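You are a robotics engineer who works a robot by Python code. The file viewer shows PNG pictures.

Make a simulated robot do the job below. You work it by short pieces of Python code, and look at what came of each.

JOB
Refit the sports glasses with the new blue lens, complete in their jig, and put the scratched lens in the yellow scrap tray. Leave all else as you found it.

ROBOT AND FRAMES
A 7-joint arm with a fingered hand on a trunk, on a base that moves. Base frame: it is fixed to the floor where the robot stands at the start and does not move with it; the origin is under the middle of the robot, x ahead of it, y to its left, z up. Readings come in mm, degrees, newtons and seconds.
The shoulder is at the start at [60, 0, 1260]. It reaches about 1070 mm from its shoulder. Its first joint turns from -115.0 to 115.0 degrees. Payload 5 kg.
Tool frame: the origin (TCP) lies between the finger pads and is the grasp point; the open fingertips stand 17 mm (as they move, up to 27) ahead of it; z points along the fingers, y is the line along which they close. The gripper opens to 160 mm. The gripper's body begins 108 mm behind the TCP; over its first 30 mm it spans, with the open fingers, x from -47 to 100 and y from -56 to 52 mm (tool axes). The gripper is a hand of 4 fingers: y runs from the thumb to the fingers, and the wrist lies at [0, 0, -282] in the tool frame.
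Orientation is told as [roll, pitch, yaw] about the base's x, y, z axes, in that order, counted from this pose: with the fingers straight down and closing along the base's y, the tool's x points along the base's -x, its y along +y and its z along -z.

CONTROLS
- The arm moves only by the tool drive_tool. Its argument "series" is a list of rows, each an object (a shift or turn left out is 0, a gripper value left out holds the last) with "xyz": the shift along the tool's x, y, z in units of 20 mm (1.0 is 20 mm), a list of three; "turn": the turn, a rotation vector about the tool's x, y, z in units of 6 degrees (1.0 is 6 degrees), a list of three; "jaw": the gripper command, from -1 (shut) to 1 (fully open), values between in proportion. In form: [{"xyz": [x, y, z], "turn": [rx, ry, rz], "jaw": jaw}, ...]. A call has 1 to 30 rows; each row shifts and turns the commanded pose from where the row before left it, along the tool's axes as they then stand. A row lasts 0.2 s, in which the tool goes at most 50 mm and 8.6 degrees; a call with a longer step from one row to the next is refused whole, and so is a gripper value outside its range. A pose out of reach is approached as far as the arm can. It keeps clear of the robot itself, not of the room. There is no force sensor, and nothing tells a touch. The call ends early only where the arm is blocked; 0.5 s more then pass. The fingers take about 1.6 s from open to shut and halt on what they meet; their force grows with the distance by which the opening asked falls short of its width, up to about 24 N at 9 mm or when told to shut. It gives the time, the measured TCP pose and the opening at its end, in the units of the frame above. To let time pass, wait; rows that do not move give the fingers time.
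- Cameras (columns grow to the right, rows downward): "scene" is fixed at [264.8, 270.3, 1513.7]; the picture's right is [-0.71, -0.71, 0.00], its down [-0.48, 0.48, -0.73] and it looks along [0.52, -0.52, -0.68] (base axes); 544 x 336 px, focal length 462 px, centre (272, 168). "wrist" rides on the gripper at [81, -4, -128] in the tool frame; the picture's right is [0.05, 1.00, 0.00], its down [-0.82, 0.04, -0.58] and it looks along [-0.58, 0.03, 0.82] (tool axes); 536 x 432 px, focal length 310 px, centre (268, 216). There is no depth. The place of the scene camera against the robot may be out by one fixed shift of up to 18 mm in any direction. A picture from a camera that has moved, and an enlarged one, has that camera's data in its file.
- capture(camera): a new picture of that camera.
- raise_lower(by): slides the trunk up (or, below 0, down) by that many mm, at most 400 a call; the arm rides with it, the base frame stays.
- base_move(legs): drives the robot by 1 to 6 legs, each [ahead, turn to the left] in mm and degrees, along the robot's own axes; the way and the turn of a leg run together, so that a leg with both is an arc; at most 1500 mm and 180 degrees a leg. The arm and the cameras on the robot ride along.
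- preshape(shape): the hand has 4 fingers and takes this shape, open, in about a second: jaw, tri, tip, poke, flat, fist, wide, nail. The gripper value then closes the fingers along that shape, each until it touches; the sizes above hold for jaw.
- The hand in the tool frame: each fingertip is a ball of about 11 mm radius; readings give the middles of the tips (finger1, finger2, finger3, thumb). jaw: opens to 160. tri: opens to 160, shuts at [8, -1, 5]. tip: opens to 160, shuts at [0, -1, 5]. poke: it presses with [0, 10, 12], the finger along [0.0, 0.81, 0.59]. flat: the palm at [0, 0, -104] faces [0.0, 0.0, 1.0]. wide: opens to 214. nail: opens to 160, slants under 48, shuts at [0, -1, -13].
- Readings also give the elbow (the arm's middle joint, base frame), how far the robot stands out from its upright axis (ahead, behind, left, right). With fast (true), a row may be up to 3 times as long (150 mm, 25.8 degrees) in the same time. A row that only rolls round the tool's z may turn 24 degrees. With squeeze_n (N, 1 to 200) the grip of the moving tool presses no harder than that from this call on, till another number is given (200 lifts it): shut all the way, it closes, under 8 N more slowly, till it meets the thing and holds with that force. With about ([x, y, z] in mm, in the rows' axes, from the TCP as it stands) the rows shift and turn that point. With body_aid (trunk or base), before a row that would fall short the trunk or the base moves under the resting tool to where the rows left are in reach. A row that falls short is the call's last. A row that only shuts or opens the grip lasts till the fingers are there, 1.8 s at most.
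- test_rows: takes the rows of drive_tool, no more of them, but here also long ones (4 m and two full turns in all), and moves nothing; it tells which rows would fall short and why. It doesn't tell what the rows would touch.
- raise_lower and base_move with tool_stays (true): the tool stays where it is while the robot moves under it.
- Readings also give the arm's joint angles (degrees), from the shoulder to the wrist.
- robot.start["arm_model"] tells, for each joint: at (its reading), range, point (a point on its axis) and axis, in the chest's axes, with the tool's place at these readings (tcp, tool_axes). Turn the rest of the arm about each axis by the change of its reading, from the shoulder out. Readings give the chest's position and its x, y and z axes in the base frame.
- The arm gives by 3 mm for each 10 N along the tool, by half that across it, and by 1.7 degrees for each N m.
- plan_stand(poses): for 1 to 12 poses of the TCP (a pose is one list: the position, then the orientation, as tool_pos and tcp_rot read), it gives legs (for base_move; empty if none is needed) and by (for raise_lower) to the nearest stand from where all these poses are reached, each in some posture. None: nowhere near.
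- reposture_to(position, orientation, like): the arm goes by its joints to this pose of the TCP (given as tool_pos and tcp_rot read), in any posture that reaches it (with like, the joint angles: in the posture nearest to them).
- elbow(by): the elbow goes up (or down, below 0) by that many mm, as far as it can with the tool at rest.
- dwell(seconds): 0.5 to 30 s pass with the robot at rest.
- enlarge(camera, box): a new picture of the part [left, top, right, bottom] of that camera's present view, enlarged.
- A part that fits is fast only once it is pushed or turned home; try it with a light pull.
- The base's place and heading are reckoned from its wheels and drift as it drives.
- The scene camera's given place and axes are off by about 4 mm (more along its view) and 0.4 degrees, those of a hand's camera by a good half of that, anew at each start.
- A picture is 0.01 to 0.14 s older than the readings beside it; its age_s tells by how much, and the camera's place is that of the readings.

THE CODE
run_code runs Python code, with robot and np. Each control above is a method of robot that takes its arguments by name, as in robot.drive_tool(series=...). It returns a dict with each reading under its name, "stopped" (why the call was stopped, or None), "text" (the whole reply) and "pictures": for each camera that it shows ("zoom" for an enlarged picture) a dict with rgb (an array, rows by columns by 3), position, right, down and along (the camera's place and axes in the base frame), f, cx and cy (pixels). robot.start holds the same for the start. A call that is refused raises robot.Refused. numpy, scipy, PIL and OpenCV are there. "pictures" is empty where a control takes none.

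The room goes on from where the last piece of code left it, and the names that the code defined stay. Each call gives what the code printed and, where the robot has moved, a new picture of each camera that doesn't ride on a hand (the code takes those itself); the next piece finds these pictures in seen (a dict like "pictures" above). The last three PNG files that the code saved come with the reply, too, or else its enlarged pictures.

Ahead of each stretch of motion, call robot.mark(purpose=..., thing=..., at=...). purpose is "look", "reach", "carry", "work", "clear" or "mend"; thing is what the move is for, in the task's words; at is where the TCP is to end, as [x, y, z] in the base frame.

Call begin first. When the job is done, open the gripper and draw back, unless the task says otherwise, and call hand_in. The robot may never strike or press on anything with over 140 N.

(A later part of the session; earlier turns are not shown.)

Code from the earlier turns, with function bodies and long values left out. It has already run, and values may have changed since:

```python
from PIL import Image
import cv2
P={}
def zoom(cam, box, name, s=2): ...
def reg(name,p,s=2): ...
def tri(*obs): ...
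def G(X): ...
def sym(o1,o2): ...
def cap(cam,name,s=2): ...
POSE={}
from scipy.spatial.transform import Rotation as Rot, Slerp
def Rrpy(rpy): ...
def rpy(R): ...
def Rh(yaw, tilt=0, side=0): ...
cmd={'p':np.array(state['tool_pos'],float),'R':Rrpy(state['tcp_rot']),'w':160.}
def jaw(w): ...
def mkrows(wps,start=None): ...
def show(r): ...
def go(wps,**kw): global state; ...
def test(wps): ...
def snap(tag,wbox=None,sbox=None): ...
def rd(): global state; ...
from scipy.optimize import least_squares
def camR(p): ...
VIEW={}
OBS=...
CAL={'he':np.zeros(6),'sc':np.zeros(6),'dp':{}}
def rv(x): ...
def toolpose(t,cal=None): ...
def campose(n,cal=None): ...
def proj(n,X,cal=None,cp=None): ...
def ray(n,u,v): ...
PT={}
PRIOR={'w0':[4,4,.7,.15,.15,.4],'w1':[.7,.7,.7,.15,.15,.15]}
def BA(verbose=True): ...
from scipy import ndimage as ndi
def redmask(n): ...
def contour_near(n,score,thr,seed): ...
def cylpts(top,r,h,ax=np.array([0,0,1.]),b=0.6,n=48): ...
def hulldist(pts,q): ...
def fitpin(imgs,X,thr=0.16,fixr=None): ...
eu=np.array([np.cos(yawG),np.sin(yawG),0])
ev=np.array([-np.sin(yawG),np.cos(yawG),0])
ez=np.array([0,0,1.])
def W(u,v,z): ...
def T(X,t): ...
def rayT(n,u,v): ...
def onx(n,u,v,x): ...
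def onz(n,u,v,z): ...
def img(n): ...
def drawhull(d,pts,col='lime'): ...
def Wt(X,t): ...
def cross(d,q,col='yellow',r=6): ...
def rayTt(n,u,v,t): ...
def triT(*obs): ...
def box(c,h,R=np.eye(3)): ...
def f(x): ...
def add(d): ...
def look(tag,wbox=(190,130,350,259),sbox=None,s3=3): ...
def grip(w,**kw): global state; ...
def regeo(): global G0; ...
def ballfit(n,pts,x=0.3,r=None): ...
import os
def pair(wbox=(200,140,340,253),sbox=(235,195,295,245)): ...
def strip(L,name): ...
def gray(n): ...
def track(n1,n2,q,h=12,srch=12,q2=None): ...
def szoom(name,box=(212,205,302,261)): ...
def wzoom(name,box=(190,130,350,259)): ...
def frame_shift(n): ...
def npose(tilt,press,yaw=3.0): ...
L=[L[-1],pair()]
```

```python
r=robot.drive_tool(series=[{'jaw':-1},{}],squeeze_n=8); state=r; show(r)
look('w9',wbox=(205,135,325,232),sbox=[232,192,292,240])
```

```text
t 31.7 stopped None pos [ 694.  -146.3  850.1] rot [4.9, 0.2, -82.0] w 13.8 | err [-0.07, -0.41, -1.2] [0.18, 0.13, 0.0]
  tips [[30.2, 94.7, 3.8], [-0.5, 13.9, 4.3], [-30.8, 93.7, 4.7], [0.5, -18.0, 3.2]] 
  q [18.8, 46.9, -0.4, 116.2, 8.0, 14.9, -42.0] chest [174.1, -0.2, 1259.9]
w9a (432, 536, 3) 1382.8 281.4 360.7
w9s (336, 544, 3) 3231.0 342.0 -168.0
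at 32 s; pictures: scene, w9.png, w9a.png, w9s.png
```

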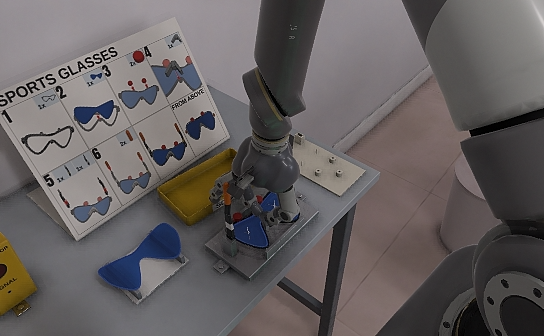

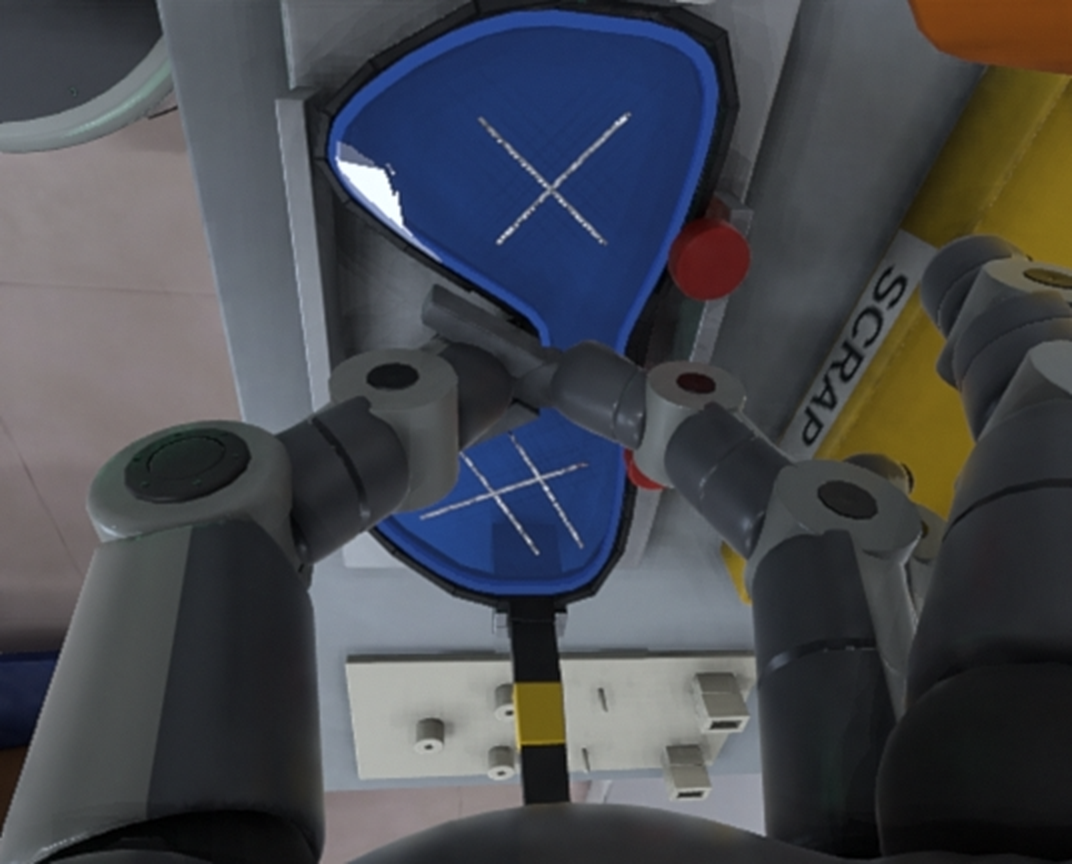

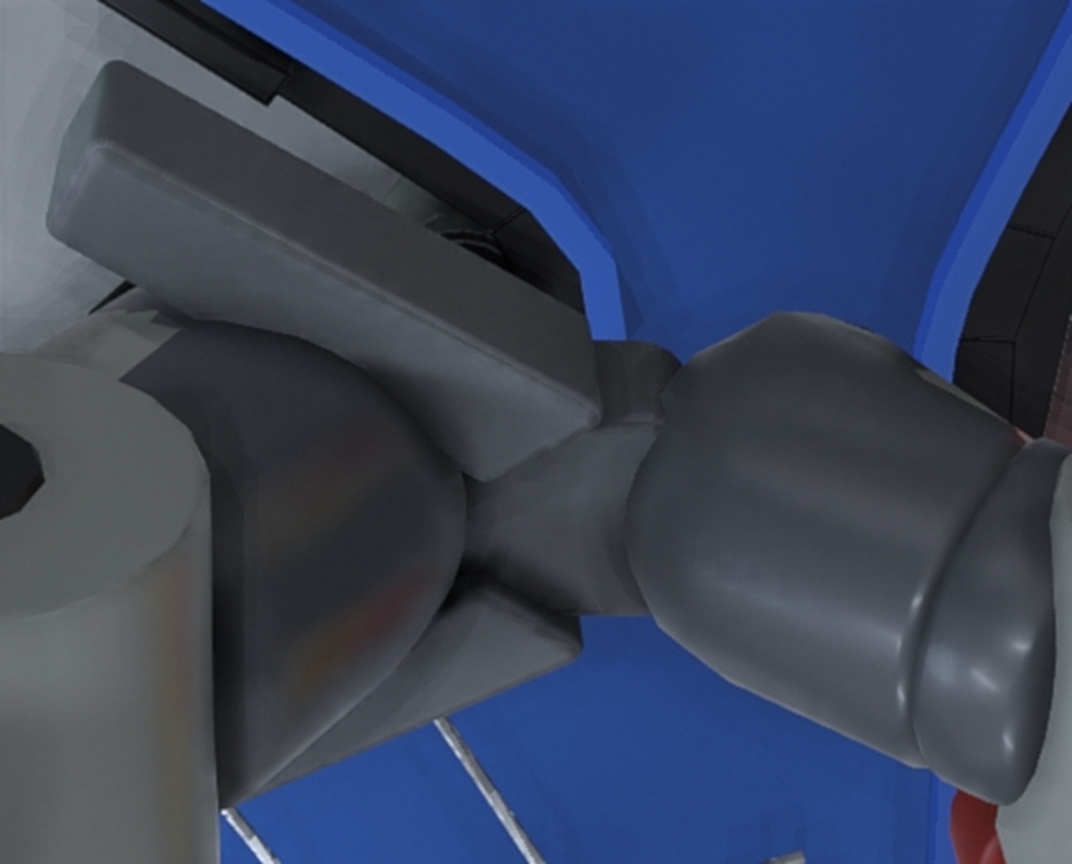

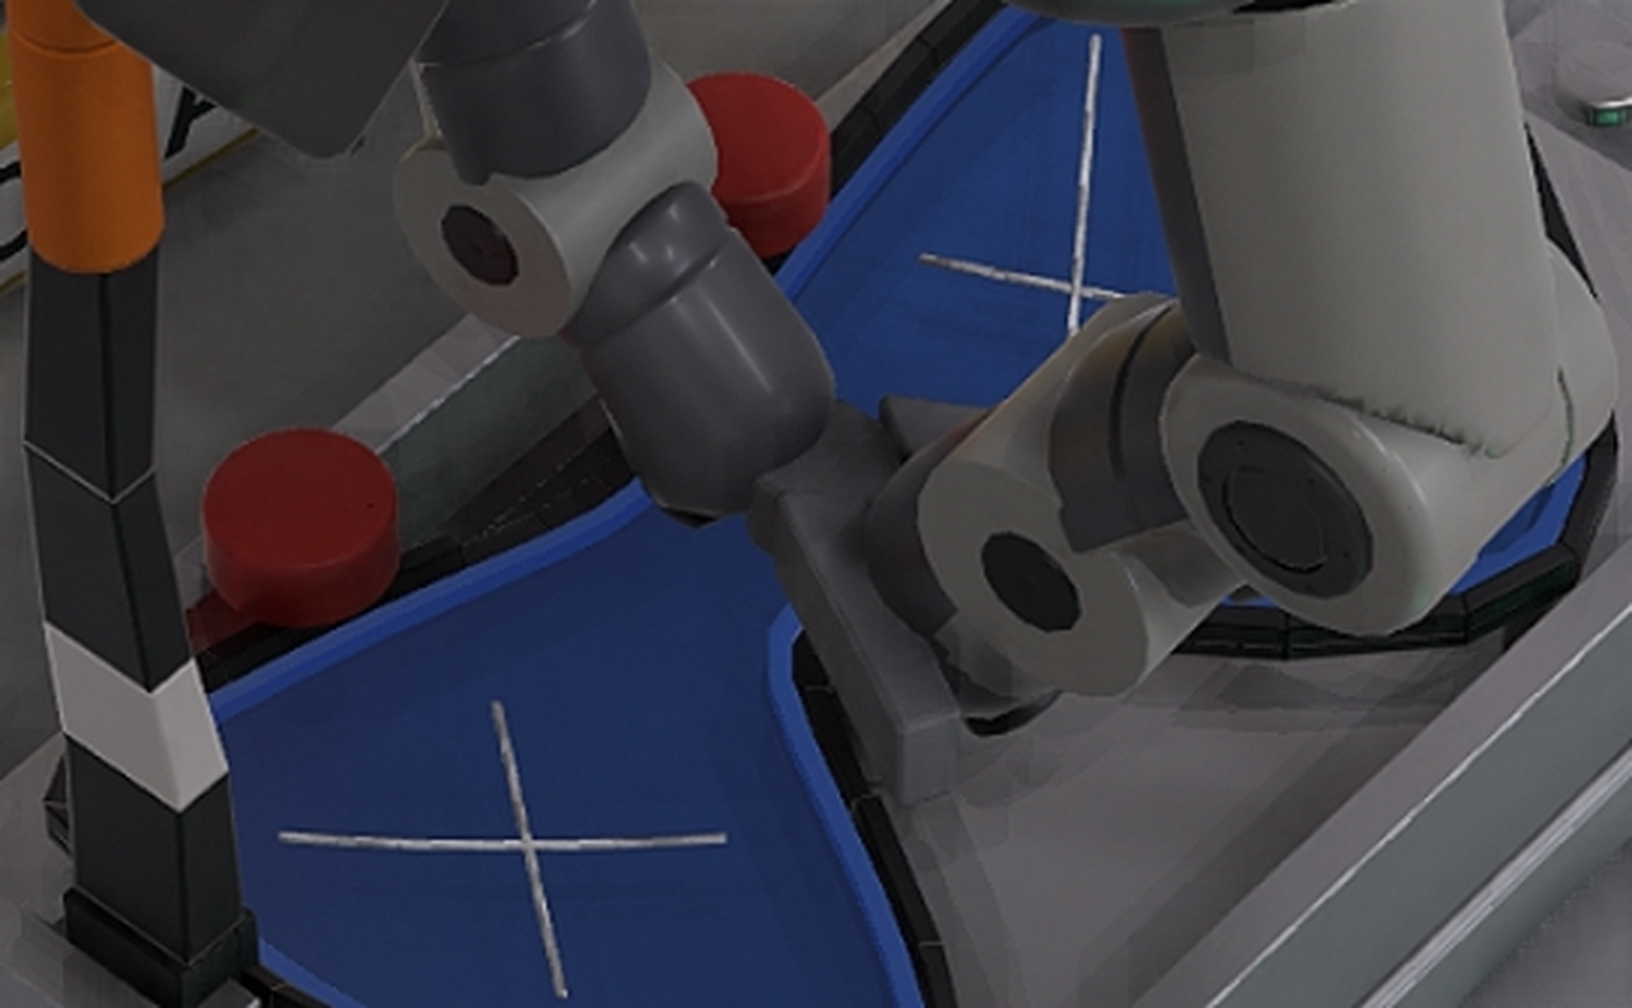

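```python
robot.mark(purpose='carry',thing='nose piece of the glasses',at=list(W(-39.4,0,900)))
go([(W(-39.4,0,862),None,None,6),(W(-39.4,0,900),None,None,13)])
look('w10',wbox=(205,135,325,232),sbox=[225,175,315,231])
zoom('wrist',[215,100,345,205],'w10b'); VIEW['w10b']='w10'
os.remove('w10.png')
```

```text
t 33.3 stopped None pos [ 693.8 -146.6  898.8] rot [4.9, 0.2, -82.1] w 13.4 | err [-0.2, -1.19, -1.2] [0.18, 0.13, -0.1]
  tips [[30.2, 94.7, 3.8], [-0.2, 13.5, 5.3], [-30.8, 93.7, 4.7], [0.5, -18.0, 3.2]] 
  q [16.6, 40.3, -2.7, 118.1, 8.2, 20.6, -44.3] chest [174.1, -0.3, 1260.2]
w10a (432, 536, 3) 1382.8 281.4 360.7
w10s (336, 544, 3) 2769.5 284.0 -42.0
w10b (432, 536, 3) 1277.5 218.6 477.3
at 33 s; pictures: scene, w10a.png, w10s.png, w10b.png
```

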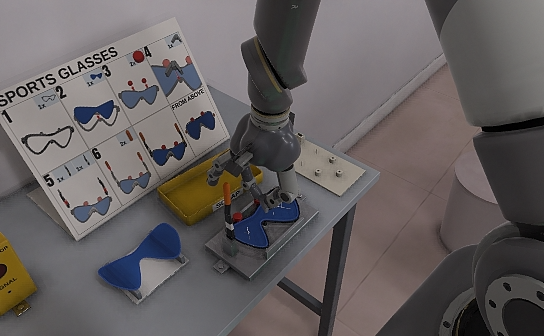

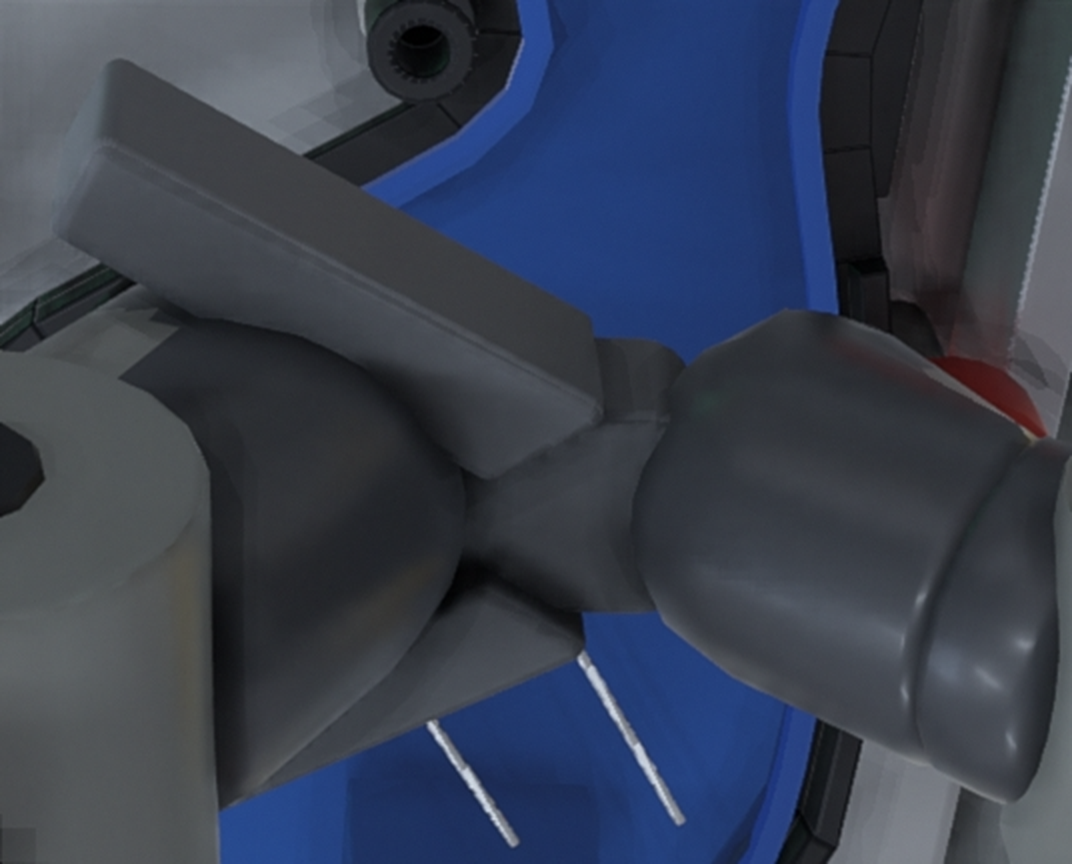

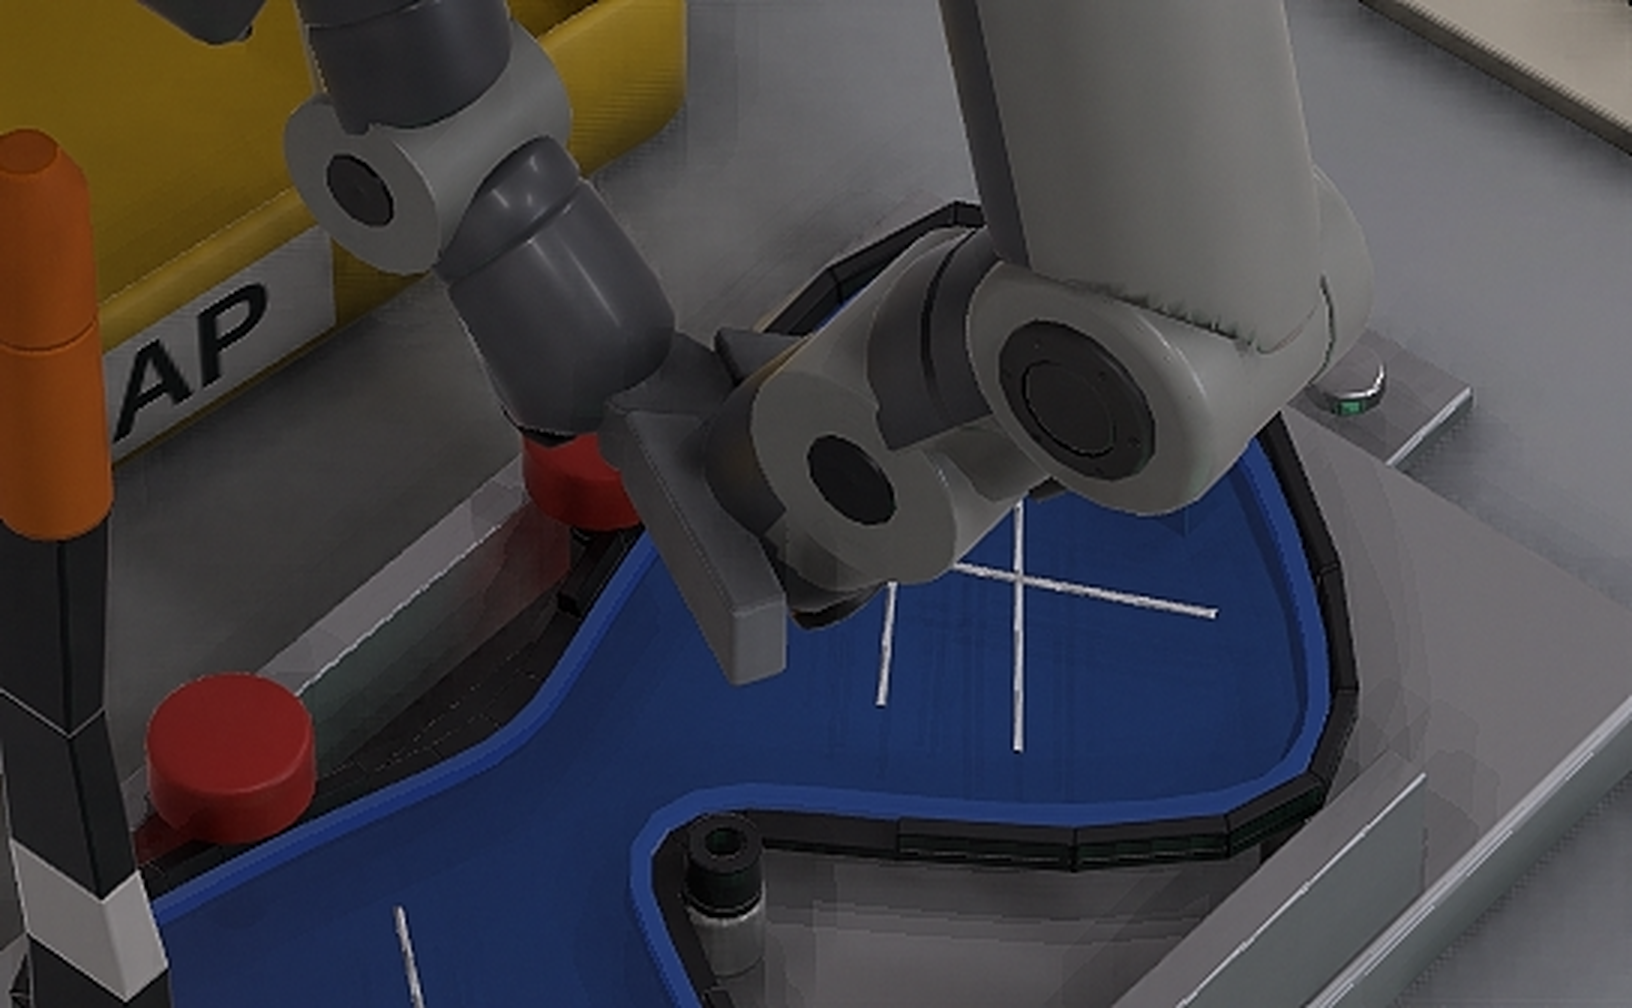

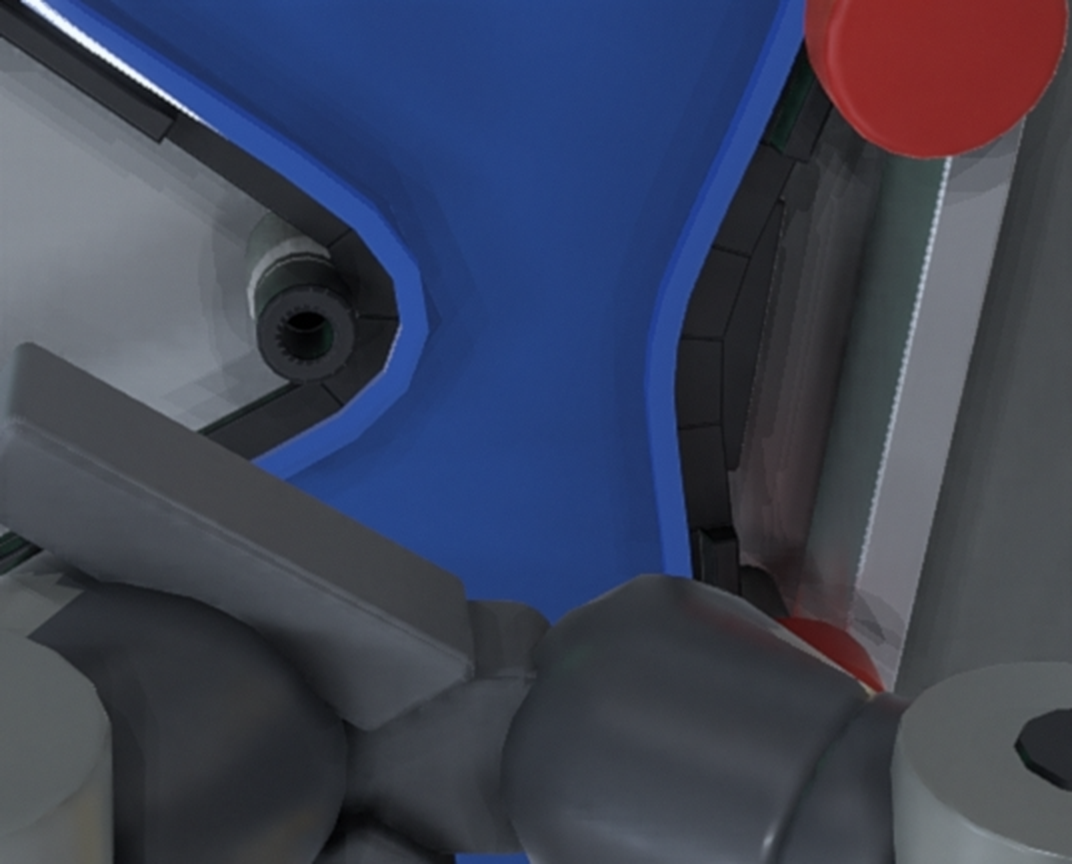

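```python
def usepose(t,w=0.5):
    if 'c0' not in POSE[t]:
        POSE[t]['c0']=POSE[t]['cmdp'].copy(); POSE[t]['cmdp']=(1-w)*POSE[t]['cmdp']+w*POSE[t]['p']
        d=Rot.from_matrix(POSE[t]['R']@POSE[t]['cmdR'].T).as_rotvec(); POSE[t]['cmdR']=Rot.from_rotvec(d*w).as_matrix()@POSE[t]['cmdR']
usepose('w10')
X,res=tri(('w10b',306,332),('w10s',725,843)); print('boss',G(X),res)
print('boss on z',[G(onz('w10b',306,332,z)) for z in (831,833.6)],[G(onz('w10s',725,843,z)) for z in (831,833.6)])
NM={'Ltto':[('w4a',193,147),('j3',768,802),('w2b',328,27),('wc',781,254)],
'Ltti':[('w4a',157,208),('j3',820,790),('w2b',308,66),('wc',741,233)],
'Ltbo':[('w4a',198,83),('j3',770,866)],
'Ltbi':[('j3',820,852),('wc',710,152)],
'Lrto':[('w4a',561,346),('j3',680,600),('w2b',539,150),('wc',588,420)],
'Lrti':[('w4a',481,393),('j3',743,602),('w2b',490,181),('wc',556,380)],
'Rrto':[('w4a',545,520),('j3',772,520),('w2b',534,269),('wc',441,422),('w1b',767,502)],
'Rrti':[('w4a',472,467),('j3',787,574),('w2b',492,238),('wc',488,383),('w1b',801,473)],
'Rtto':[('w4a',205,671),('j3',1041,558),('w2b',340,378),('wc',334,268),('w1b',717,372)],
}
NM3={k:tri(*o)[0] for k,o in NM.items()}
NM3['Ltbo']=NM3['Ltto']-[0,0,10.2]; NM3['Lrbo']=NM3['Lrto']-[0,0,10.2]; NM['Lrbo']=[('w4a',552,277)]
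def onray(o,X):
    c,d=ray(*o); return c+d*((X-c)@d)
NW={k:G(onray(o[0],NM3[k])) for k,o in NM.items() if o[0][0]=='w4a'}
NS={k:G(onray([q for q in o if q[0]=='j3'][0],NM3[k])) for k,o in NM.items() if any(q[0]=='j3' for q in o)}
for k in NM: print(k,G(NM3[k]),NW.get(k),NS.get(k))
RG=np.c_[eu,ev,ez]
STEM=np.array([-43.7,0,833.6])
def fitnose(wn,wobs,sn=None,sobs=None,x0=None):
    # pose: world position of the stem root, rotvec (deg, in G axes)
    def Xw(x,m): return x[:3]+RG@rv(x[3:6])@(m-STEM)
    def f(x):
        r=[proj(wn,Xw(x,NW[k]))-q for k,q in wobs.items()]
        if sn:
            r+=[proj(sn,Xw(x,NS[k]))-q+x[6:8] for k,q in sobs.items()]; r.append(x[6:8]/6*2)
        return np.concatenate(r)/2
    t=VIEW[wn]; s=least_squares(f,np.r_[Wt([0,-4,9],t),0,0,0,0,0])
    C=np.linalg.pinv(s.jac.T@s.jac); p,R=toolpose(t)
    print('stem root G',G(s.x[:3]),'rot',s.x[3:6],'sceneoff',s.x[6:],'rms',np.sqrt(np.mean(s.fun**2))*2,'sd',np.sqrt(np.diag(C))[:6])
    return R.T@(s.x[:3]-p), R.T@RG@rv(s.x[3:6])
wobs={'Ltto':(107,145),'Ltti':(55,230),'Ltbo':(116,59),'Lrto':(603,415),'Lrti':(488,477),'Lrbo':(592,315),'Rrto':(584,648),'Rrti':(487,585)}
sobs={'Ltto':(735,612),'Ltti':(785,598),'Ltbo':(735,684),'Ltbi':(785,668),'Rrto':(720,331),'Lrto':(620,408)}
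print(fitnose('w10a',wobs)); nose_t,nose_R=fitnose('w10a',wobs,'w10s',sobs); print(nose_t,nose_R)
print('seated at w4:',T(W(*STEM),'w4'))
```

```text
boss [-44.44  -0.2  833.23] [np.float64(0.02293800064374141), np.float64(0.022938000643679807)]
boss on z [array([-44.27,  -1.06, 831.  ]), array([-44.46,  -0.04, 833.6 ])] [array([-43.17,  -1.7 , 831.  ]), array([-44.66,   0.01, 833.6 ])]
Ltto [-62.72  21.75 844.3 ] [-62.76  21.65 844.35] [-62.35  22.14 844.27]
Ltti [-65.42  17.14 843.98] [-65.24  17.02 844.02] [-65.25  17.24 844.  ]
Ltbo [-62.72  21.75 834.1 ] [-62.84  21.91 834.04] [-62.5   22.07 834.03]
Ltbi [-65.51  17.49 834.24] None [-65.41  17.43 834.33]
Lrto [-37.04   7.47 844.53] [-37.04   7.5  844.51] [-37.17   7.35 844.53]
Lrti [-42.71   3.36 844.18] [-42.48   3.33 844.22] [-42.41   3.18 844.47]
Rrto [-36.93  -7.59 844.46] [-36.94  -7.49 844.4 ] [-37.08  -7.67 844.43]
Rrti [-42.61  -3.43 843.96] [-42.7   -3.24 843.83] [-42.93  -3.35 843.72]
Rtto [-62.65 -21.96 844.59] [-62.49 -21.98 844.6 ] [-62.61 -22.05 844.68]
Lrbo [-37.04   7.47 834.33] [-36.69   7.72 834.25] None
stem root G [-44.88   0.03 891.84] rot [ 0.54 -0.32  1.59] sceneoff [0. 0.] rms 3.371045879667235 sd [0.13 0.23 0.37 0.51 0.54 0.24]
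(array([ 0.88, -5.93,  7.08]), array([[-0.02,  1.  , -0.01],
       [ 1.  ,  0.02,  0.08],
       [ 0.08, -0.01, -1.  ]]))
stem root G [-44.74  -0.18 891.55] rot [ 0.1  -0.79  2.05] sceneoff [-1.08  5.02] rms 3.3098793162842326 sd [0.1  0.19 0.32 0.42 0.41 0.18]
[ 0.66 -5.82  7.37] [[-0.02  1.    0.  ]
 [ 1.    0.02  0.07]
 [ 0.07  0.   -1.  ]]
seated at w4: [-0.31 -5.34  8.98]
at 33 s; pictures: none, as the robot has not moved
```

```python
for k in ('sockF','sockR','sockL'): print(k,G(PT[k]))
Rc=rv([0,0,-1.0])@cmd['R']
def tcp_for(X,pt,R): return np.array(X)-R@pt
tgt=tcp_for(PT['sockF']+[0,0,32],nose_t,Rc); print(G(tgt))
robot.mark(purpose='carry',thing='nose piece to the parts holder',at=list(tgt))
go([(W(-39.4,-8,965),None,None,35),(W(-42,-40,1014),None,None,35),(W(-47,-80,1022),None,None,40),(W(-52,-120,1014),None,None,40),(W(-59,-200,940),Rc,None,40),(tgt+[0,0,25],Rc,None,35),(tgt,Rc,None,14)])
look('w11',wbox=(205,135,325,232),sbox=[290,130,380,186])
zoom('wrist',[215,100,345,205],'w11b'); VIEW['w11b']='w11'
```

```text
sockF [ -66.26 -225.67  820.48]
sockR [ -29.19 -253.69  820.65]
sockL [ -29.29 -197.56  820.52]
[ -61.09 -226.15  860.34]
t 36.8 stopped None pos [ 691.8 -373.7  859.4] rot [5.1, -0.1, -83.1] w 13.5 | err [-0.3, -1.11, -0.94] [-0.09, -0.11, -0.1]
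  tips [[30.2, 94.7, 3.8], [-0.2, 13.5, 5.3], [-30.8, 93.7, 4.7], [0.5, -18.0, 3.2]] 
  q [39.0, 54.0, -2.6, 94.9, 4.1, 32.5, -66.4] chest [174.1, -0.2, 1260.2]
w11a (432, 536, 3) 1382.8 281.4 360.7
w11s (336, 544, 3) 2769.5 -106.0 228.0
w11b (432, 536, 3) 1277.5 218.6 477.3
at 37 s; pictures: scene, w11a.png, w11s.png, w11b.png
```

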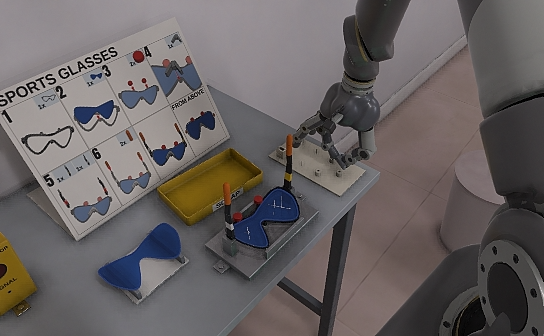

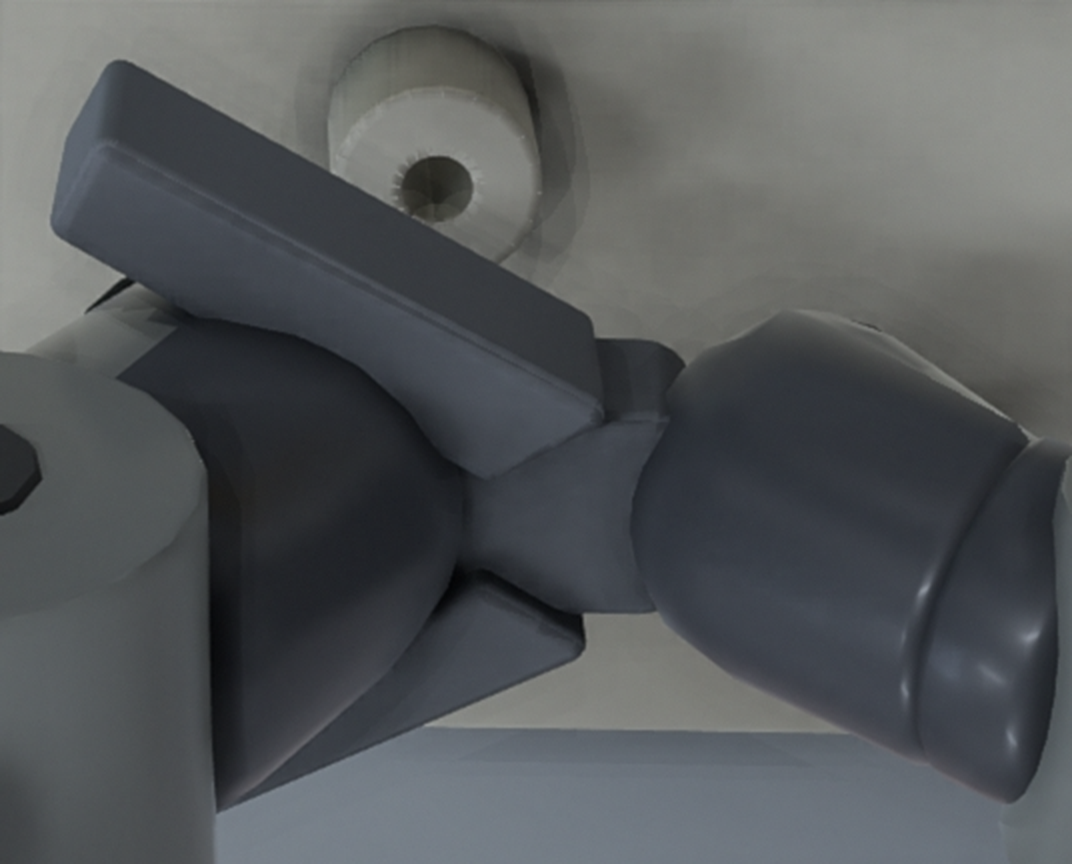

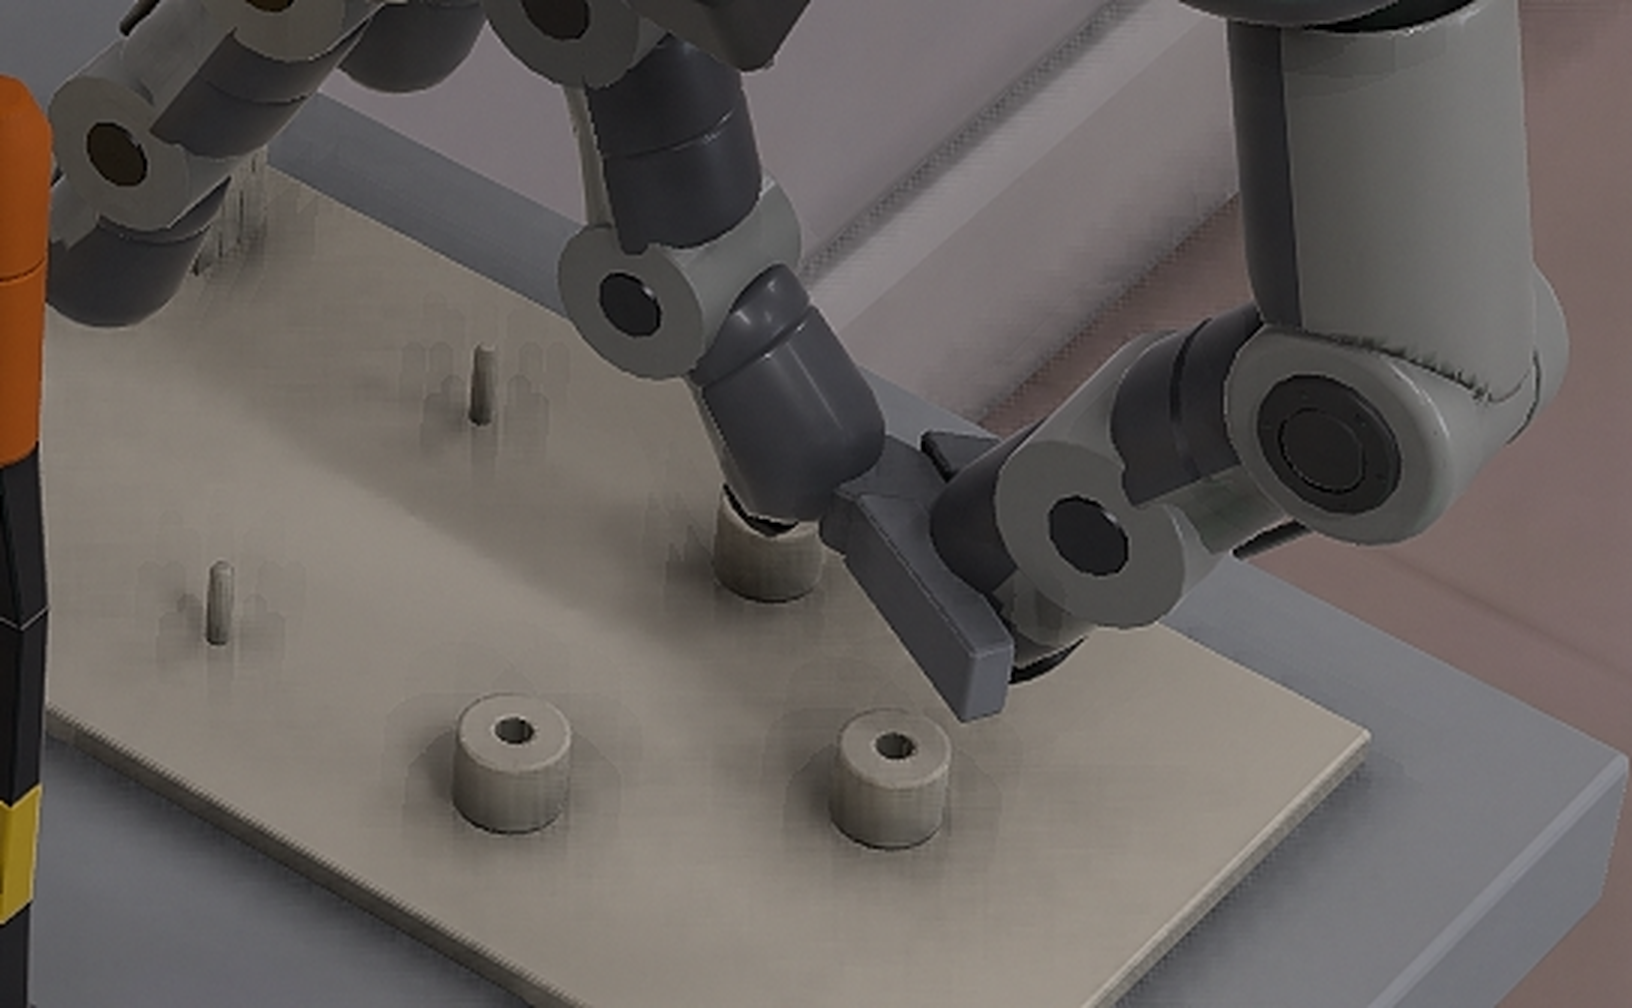

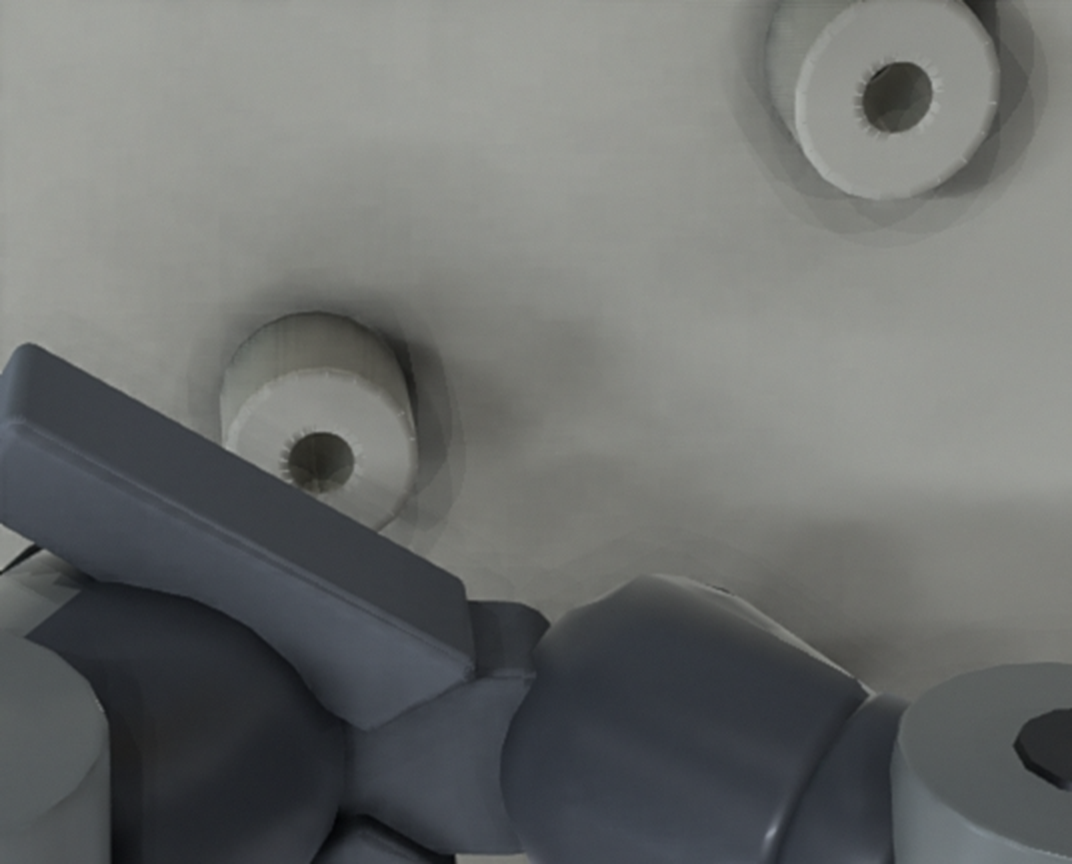

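```python
usepose('w11')
SVIEW={'w10s':'w10','w11s':'w11','w3f':'w3','w4s':'w4','w2f':'w2','w2s':'w2','f1':'w0','s1h':'w1','w3s':'w3','w6s':'w6'}
def tagof(n): return VIEW.get(n) or SVIEW.get(n)
TOBS={}
def BA(verbose=False):
    names=list(OBS); tn=list(TOBS)
    tags=sorted({VIEW[o[0]] for v in OBS.values() for o in v if o[0] in VIEW}|{tagof(o[0]) for v in TOBS.values() for o in v})
    X0=[PT[k] if k in PT else tri(*OBS[k])[0] for k in names]+[PT[k] if k in PT else triT(*[o+(tagof(o[0]),) for o in TOBS[k]])[0] for k in tn]
    x0=np.concatenate([CAL['he'],CAL['sc']]+[CAL['dp'].get(t,np.zeros(6)) for t in tags]+X0)
    imgs=sorted({o[0] for v in list(OBS.values())+list(TOBS.values()) for o in v})
    idx={n:np.array([(i,o[1],o[2]) for i,k in enumerate(names) for o in OBS[k] if o[0]==n]) for n in imgs}
    tidx={n:np.array([(len(names)+i,o[1],o[2]) for i,k in enumerate(tn) for o in TOBS[k] if o[0]==n]) for n in imgs}
    def unpack(x):
        cal={'he':x[:6],'sc':x[6:12],'dp':{t:x[12+6*i:18+6*i] for i,t in enumerate(tags)}}
        return cal,x[12+6*len(tags):].reshape(-1,3)
    def f(x):
        cal,X=unpack(x); res=[]
        for n in imgs:
            cp=campose(n,cal); a=idx[n]
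            if len(a): res.append(((proj(n,X[a[:,0].astype(int)],cp=cp)-a[:,1:])/1.5).ravel())
            a=tidx[n]
            if len(a):
                p,R=toolpose(tagof(n),cal); res.append(((proj(n,p+X[a[:,0].astype(int)]@R.T,cp=cp)-a[:,1:])/1.5).ravel())
        res.append(cal['he']/np.array([2,2,2,.3,.3,.3])); res.append(cal['sc']/np.array([10,10,10,.4,.4,.4]))
        for t in tags: res.append(cal['dp'][t]/np.array(PRIOR.get(t,[.5,.5,.5,.15,.15,.15])))
        return np.concatenate(res)
    s=least_squares(f,x0,loss='soft_l1',f_scale=2.0,max_nfev=30)
    cal,X=unpack(s.x); CAL.update({'he':cal['he'],'sc':cal['sc']}); CAL['dp'].update(cal['dp'])
    for k,x in zip(names+tn,X): PT[k]=x
    print('he',cal['he'],'sc',cal['sc'],'rms',np.sqrt(np.mean(s.fun**2)))
    for t in tags: print(t,cal['dp'][t])
    for k in names:
        e=[(o[0],round(float(np.linalg.norm(proj(o[0],PT[k])-o[1:])),1)) for o in OBS[k]]
        if verbose or max(x[1] for x in e)>3.5: print(k,PT[k],e)
    for k in tn: print(k,PT[k],[(o[0],round(float(np.linalg.norm(proj(o[0],Wt(PT[k],tagof(o[0])))-o[1:])),1)) for o in TOBS[k]])
def caps(n,seeds,thr=None):
    """centre of a dark cap/hole near each seed (display coords)"""
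    g=cv2.GaussianBlur(gray(n),(0,0),0.6); s=P[n]['s']; out=[]
    up=cv2.resize(g,None,fx=4,fy=4,interpolation=cv2.INTER_CUBIC)
    for (u,v,r) in seeds:
        x,y,R=u/s*4,v/s*4,r/s*4
        x0,y0=max(0,int(x-1.5*R)),max(0,int(y-1.5*R)); sub=up[y0:int(y+1.5*R),x0:int(x+1.5*R)]
        yy,xx=np.mgrid[:sub.shape[0],:sub.shape[1]]; d=np.hypot(xx+x0-x,yy+y0-y)
        lo=np.median(sub[d<0.5*R]); hi=np.median(sub[(d>1.15*R)&(d<1.4*R)])
        lab,_=ndi.label(sub<(lo+hi)/2); m=ndi.binary_fill_holes(lab==lab[int(y-y0),int(x-x0)])
        c=max(cv2.findContours(m.astype(np.uint8),cv2.RETR_EXTERNAL,cv2.CHAIN_APPROX_NONE)[0],key=len)
        (ex,ey),ax,_=cv2.fitEllipse(c); out.append((round((ex+x0+.5)/4*s,1),round((ey+y0+.5)/4*s,1)))
    return out
print(caps('w10s',[(360,190,36),(851,479,46)]),caps('w11s',[(630,305,33),(1089,535,42),(513,730,18),(895,745,18)]),caps('w11',[(392,376,24),(695,382,19)]),caps('w11b',[(897,97,36)]))
Image.fromarray(P['w11']['rgb']).resize((1072,864),Image.LANCZOS).save('w11.png')
```

```text
[(360.0, 190.8), (850.8, 481.1)] [(629.3, 305.6), (1087.7, 536.8), (515.4, 731.6), (895.8, 746.5)] [(392.1, 376.4), (697.3, 383.4)] [(896.4, 97.1)]
at 37 s; pictures: w11.png
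```

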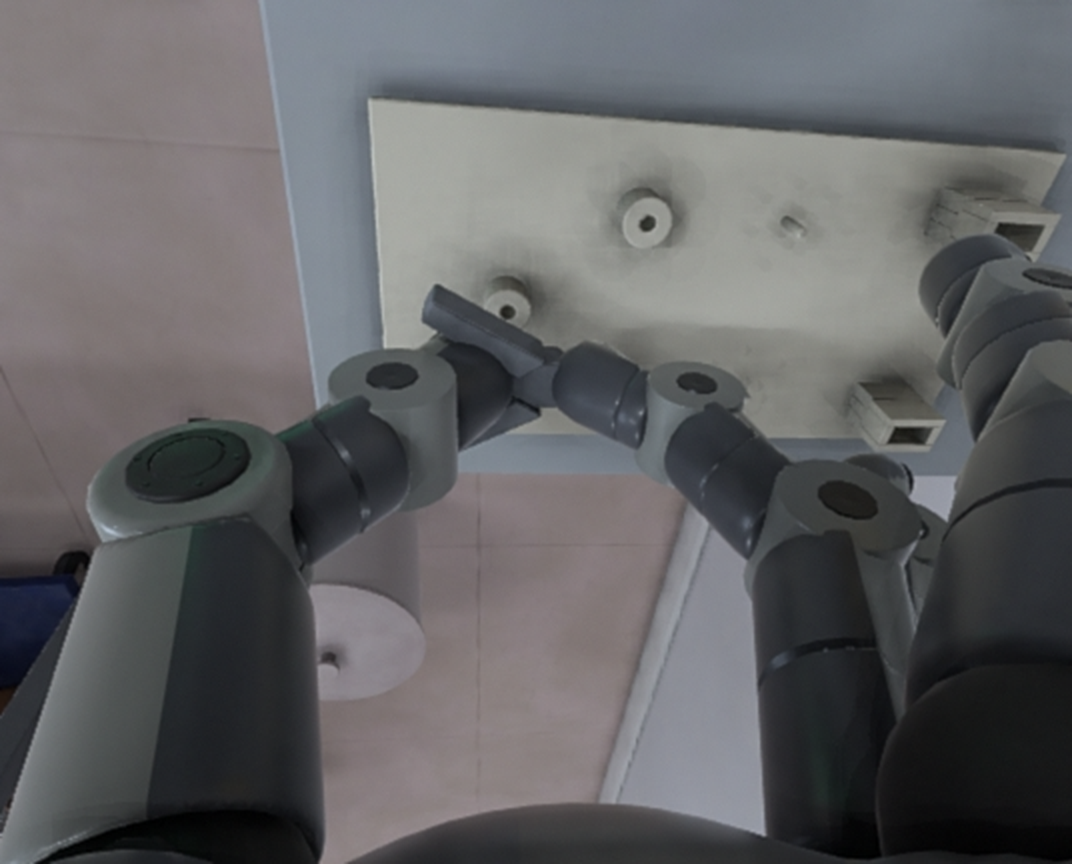

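```python
add({'hc2':('w11',369,98),'hc3':('w11',1065,153),'sockF':('w11a',435,188),'sockL':('w11b',896.4,97.1)})
add({'sockL':('w11s',514,730.5),'sockF':('w11s',895,745.5),'hc1':('w11s',1368,735)})
OBS['boss']=[('w10b',306,332),('w10s',725,843)]
TOBS['T:f2cap']=[('w10s',360,190.8),('w11s',629.3,305.6),('w11',697.3,383.4)]
TOBS['T:thcap']=[('w10s',850.8,481.1),('w11s',1087.7,536.8),('w11',392.1,376.4)]
TOBS['T:f2open']=[('w1',947,411),('f1',609,322)]; TOBS['T:f1open']=[('w0',1024,272),('f1',835,462)]
TOBS['T:Ltto']=[('w10a',107,145),('w10s',735,612),('w11s',972,660),('w11a',106,145)]
BA()
for k in ('sockF','sockR','sockL','boss','x3'): print(k,G(PT[k]))
sobs11={'Ltto':(972,660),'Ltti':(1011,646),'Ltbo':(965,721),'Ltbi':(1005,708),'Rrto':(923,434),'Lrto':(852,492)}
wobs['Ltti']=(53,228)
print(fitnose('w11a',wobs)); nose_t,nose_R=fitnose('w11a',wobs,'w11s',sobs11); print(nose_t)
print('hand',G(toolpose('w11')[0]),'cmd',G(cmd['p']))
```

```text
he [-1.23  0.96 -0.46 -0.2  -0.03  0.07] sc [ 0.1  -8.94 -3.61  0.43  0.16 -0.37] rms 0.5192433146860764
w0 [ 2.61  0.96 -0.44  0.01  0.09  0.18]
w1 [ 0.    0.07  0.12 -0.04  0.07  0.05]
w10 [ 0.09  0.12 -0.15 -0.12  0.06 -0.03]
w11 [ 0.03 -0.03 -0.35 -0.06 -0.1  -0.02]
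w2 [-0.23 -0.77  0.25 -0.05  0.09  0.03]
w3 [ 0.4   0.68  0.41  0.03 -0.23 -0.02]
w4 [ 0.29  0.54 -0.28  0.05  0.05 -0.04]
w6 [-0.72 -0.65  0.3  -0.04  0.04 -0.04]
T:f2cap [ 11.25  34.63 -15.62] [('w10s', 1.0), ('w11s', 0.9), ('w11', 0.7)]
T:thcap [ 13.8  -29.78 -22.19] [('w10s', 1.0), ('w11s', 0.6), ('w11', 1.0)]
T:f2open [ 11.33  86.22 -22.76] [('w1', 0.1), ('f1', 0.1)]
T:f1open [ 41.85  86.79 -23.11] [('w0', 0.2), ('f1', 0.1)]
T:Ltto [ 22.14 -23.36  -4.29] [('w10a', 0.4), ('w10s', 1.6), ('w11s', 3.2), ('w11a', 0.8)]
sockF [ -66.22 -225.33  821.72]
sockR [ -29.24 -253.29  821.82]
sockL [ -29.18 -197.37  821.62]
boss [-44.28  -0.46 833.94]
x3 [-38.47  42.11 837.58]
stem root G [ -66.34 -226.37  852.21] rot [ 0.13 -0.67  0.57] sceneoff [0. 0.] rms 3.416615228997104 sd [0.13 0.23 0.36 0.51 0.54 0.24]
(array([ 0.53, -5.7 ,  6.82]), array([[-0.02,  1.  , -0.  ],
       [ 1.  ,  0.02,  0.08],
       [ 0.08, -0.  , -1.  ]]))
stem root G [ -66.22 -226.62  851.98] rot [-0.59 -1.02  1.02] sceneoff [-0.07  0.06] rms 3.3283230574199854 sd [0.1  0.19 0.33 0.44 0.43 0.19]
[ 0.28 -5.61  7.06]
hand [ -61.26 -226.72  859.52] cmd [ -61.09 -226.15  860.34]
at 37 s; pictures: none, as the robot has not moved
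```

```python
p1=cmd['p']+1.2*ev-21.3*ez
robot.mark(purpose='carry',thing='nose piece to the parts holder',at=list(p1-9*ez))
go([(cmd['p']+1.2*ev-12*ez,None,None,7),(p1,None,None,4.7)])
look('w12',wbox=(205,135,325,232),sbox=[290,130,380,186]); zoom('wrist',[260,80,390,185],'w12b'); VIEW['w12b']='w12'; SVIEW['w12s']='w12'; os.remove('w12.png')
def handpose(t,wobs=[],tobs=[]):
    """fit the hand pose of tag t from known world points (wrist images) and tool points (scene images)"""
    usepose(t)
    def f(d):
        cal={'he':CAL['he'],'sc':CAL['sc'],'dp':{t:d}}; p,R=toolpose(t,cal); r=[]
        for k,n,u,v in wobs: r.append((proj(n,PT[k] if isinstance(k,str) else k,cal)-(u,v))/1.5)
        for k,n,u,v in tobs: r.append((proj(n,p+R@PT[k],cal)-(u,v))/1.5)
        r.append(d/np.array([.7,.7,.7,.15,.15,.15])); return np.concatenate(r)
    s=least_squares(f,np.zeros(6)); CAL['dp'][t]=s.x
    print(t,'hand',G(toolpose(t)[0]),'cmd',G(POSE[t]['c0']),'drot',s.x[3:],'res',np.round(s.fun[:-6]*1.5,1))
```

```text
t 37.9 stopped None pos [ 692.3 -371.6  838.9] rot [5.1, -0.2, -83.1] w 13.5 | err [0.3, -0.21, -0.14] [-0.19, -0.12, -0.1]
  tips [[30.2, 94.7, 3.8], [-0.2, 13.5, 5.3], [-30.8, 93.7, 4.7], [0.5, -18.0, 3.2]] 
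  q [39.3, 56.5, -2.2, 94.1, 4.6, 30.6, -66.1] chest [174.1, -0.3, 1260.2]
w12a (432, 536, 3) 1382.8 281.4 360.7
w12s (336, 544, 3) 2769.5 -106.0 228.0
w12b (432, 536, 3) 1277.5 33.5 559.5
at 38 s; pictures: scene, w12a.png, w12s.png, w12b.png
```

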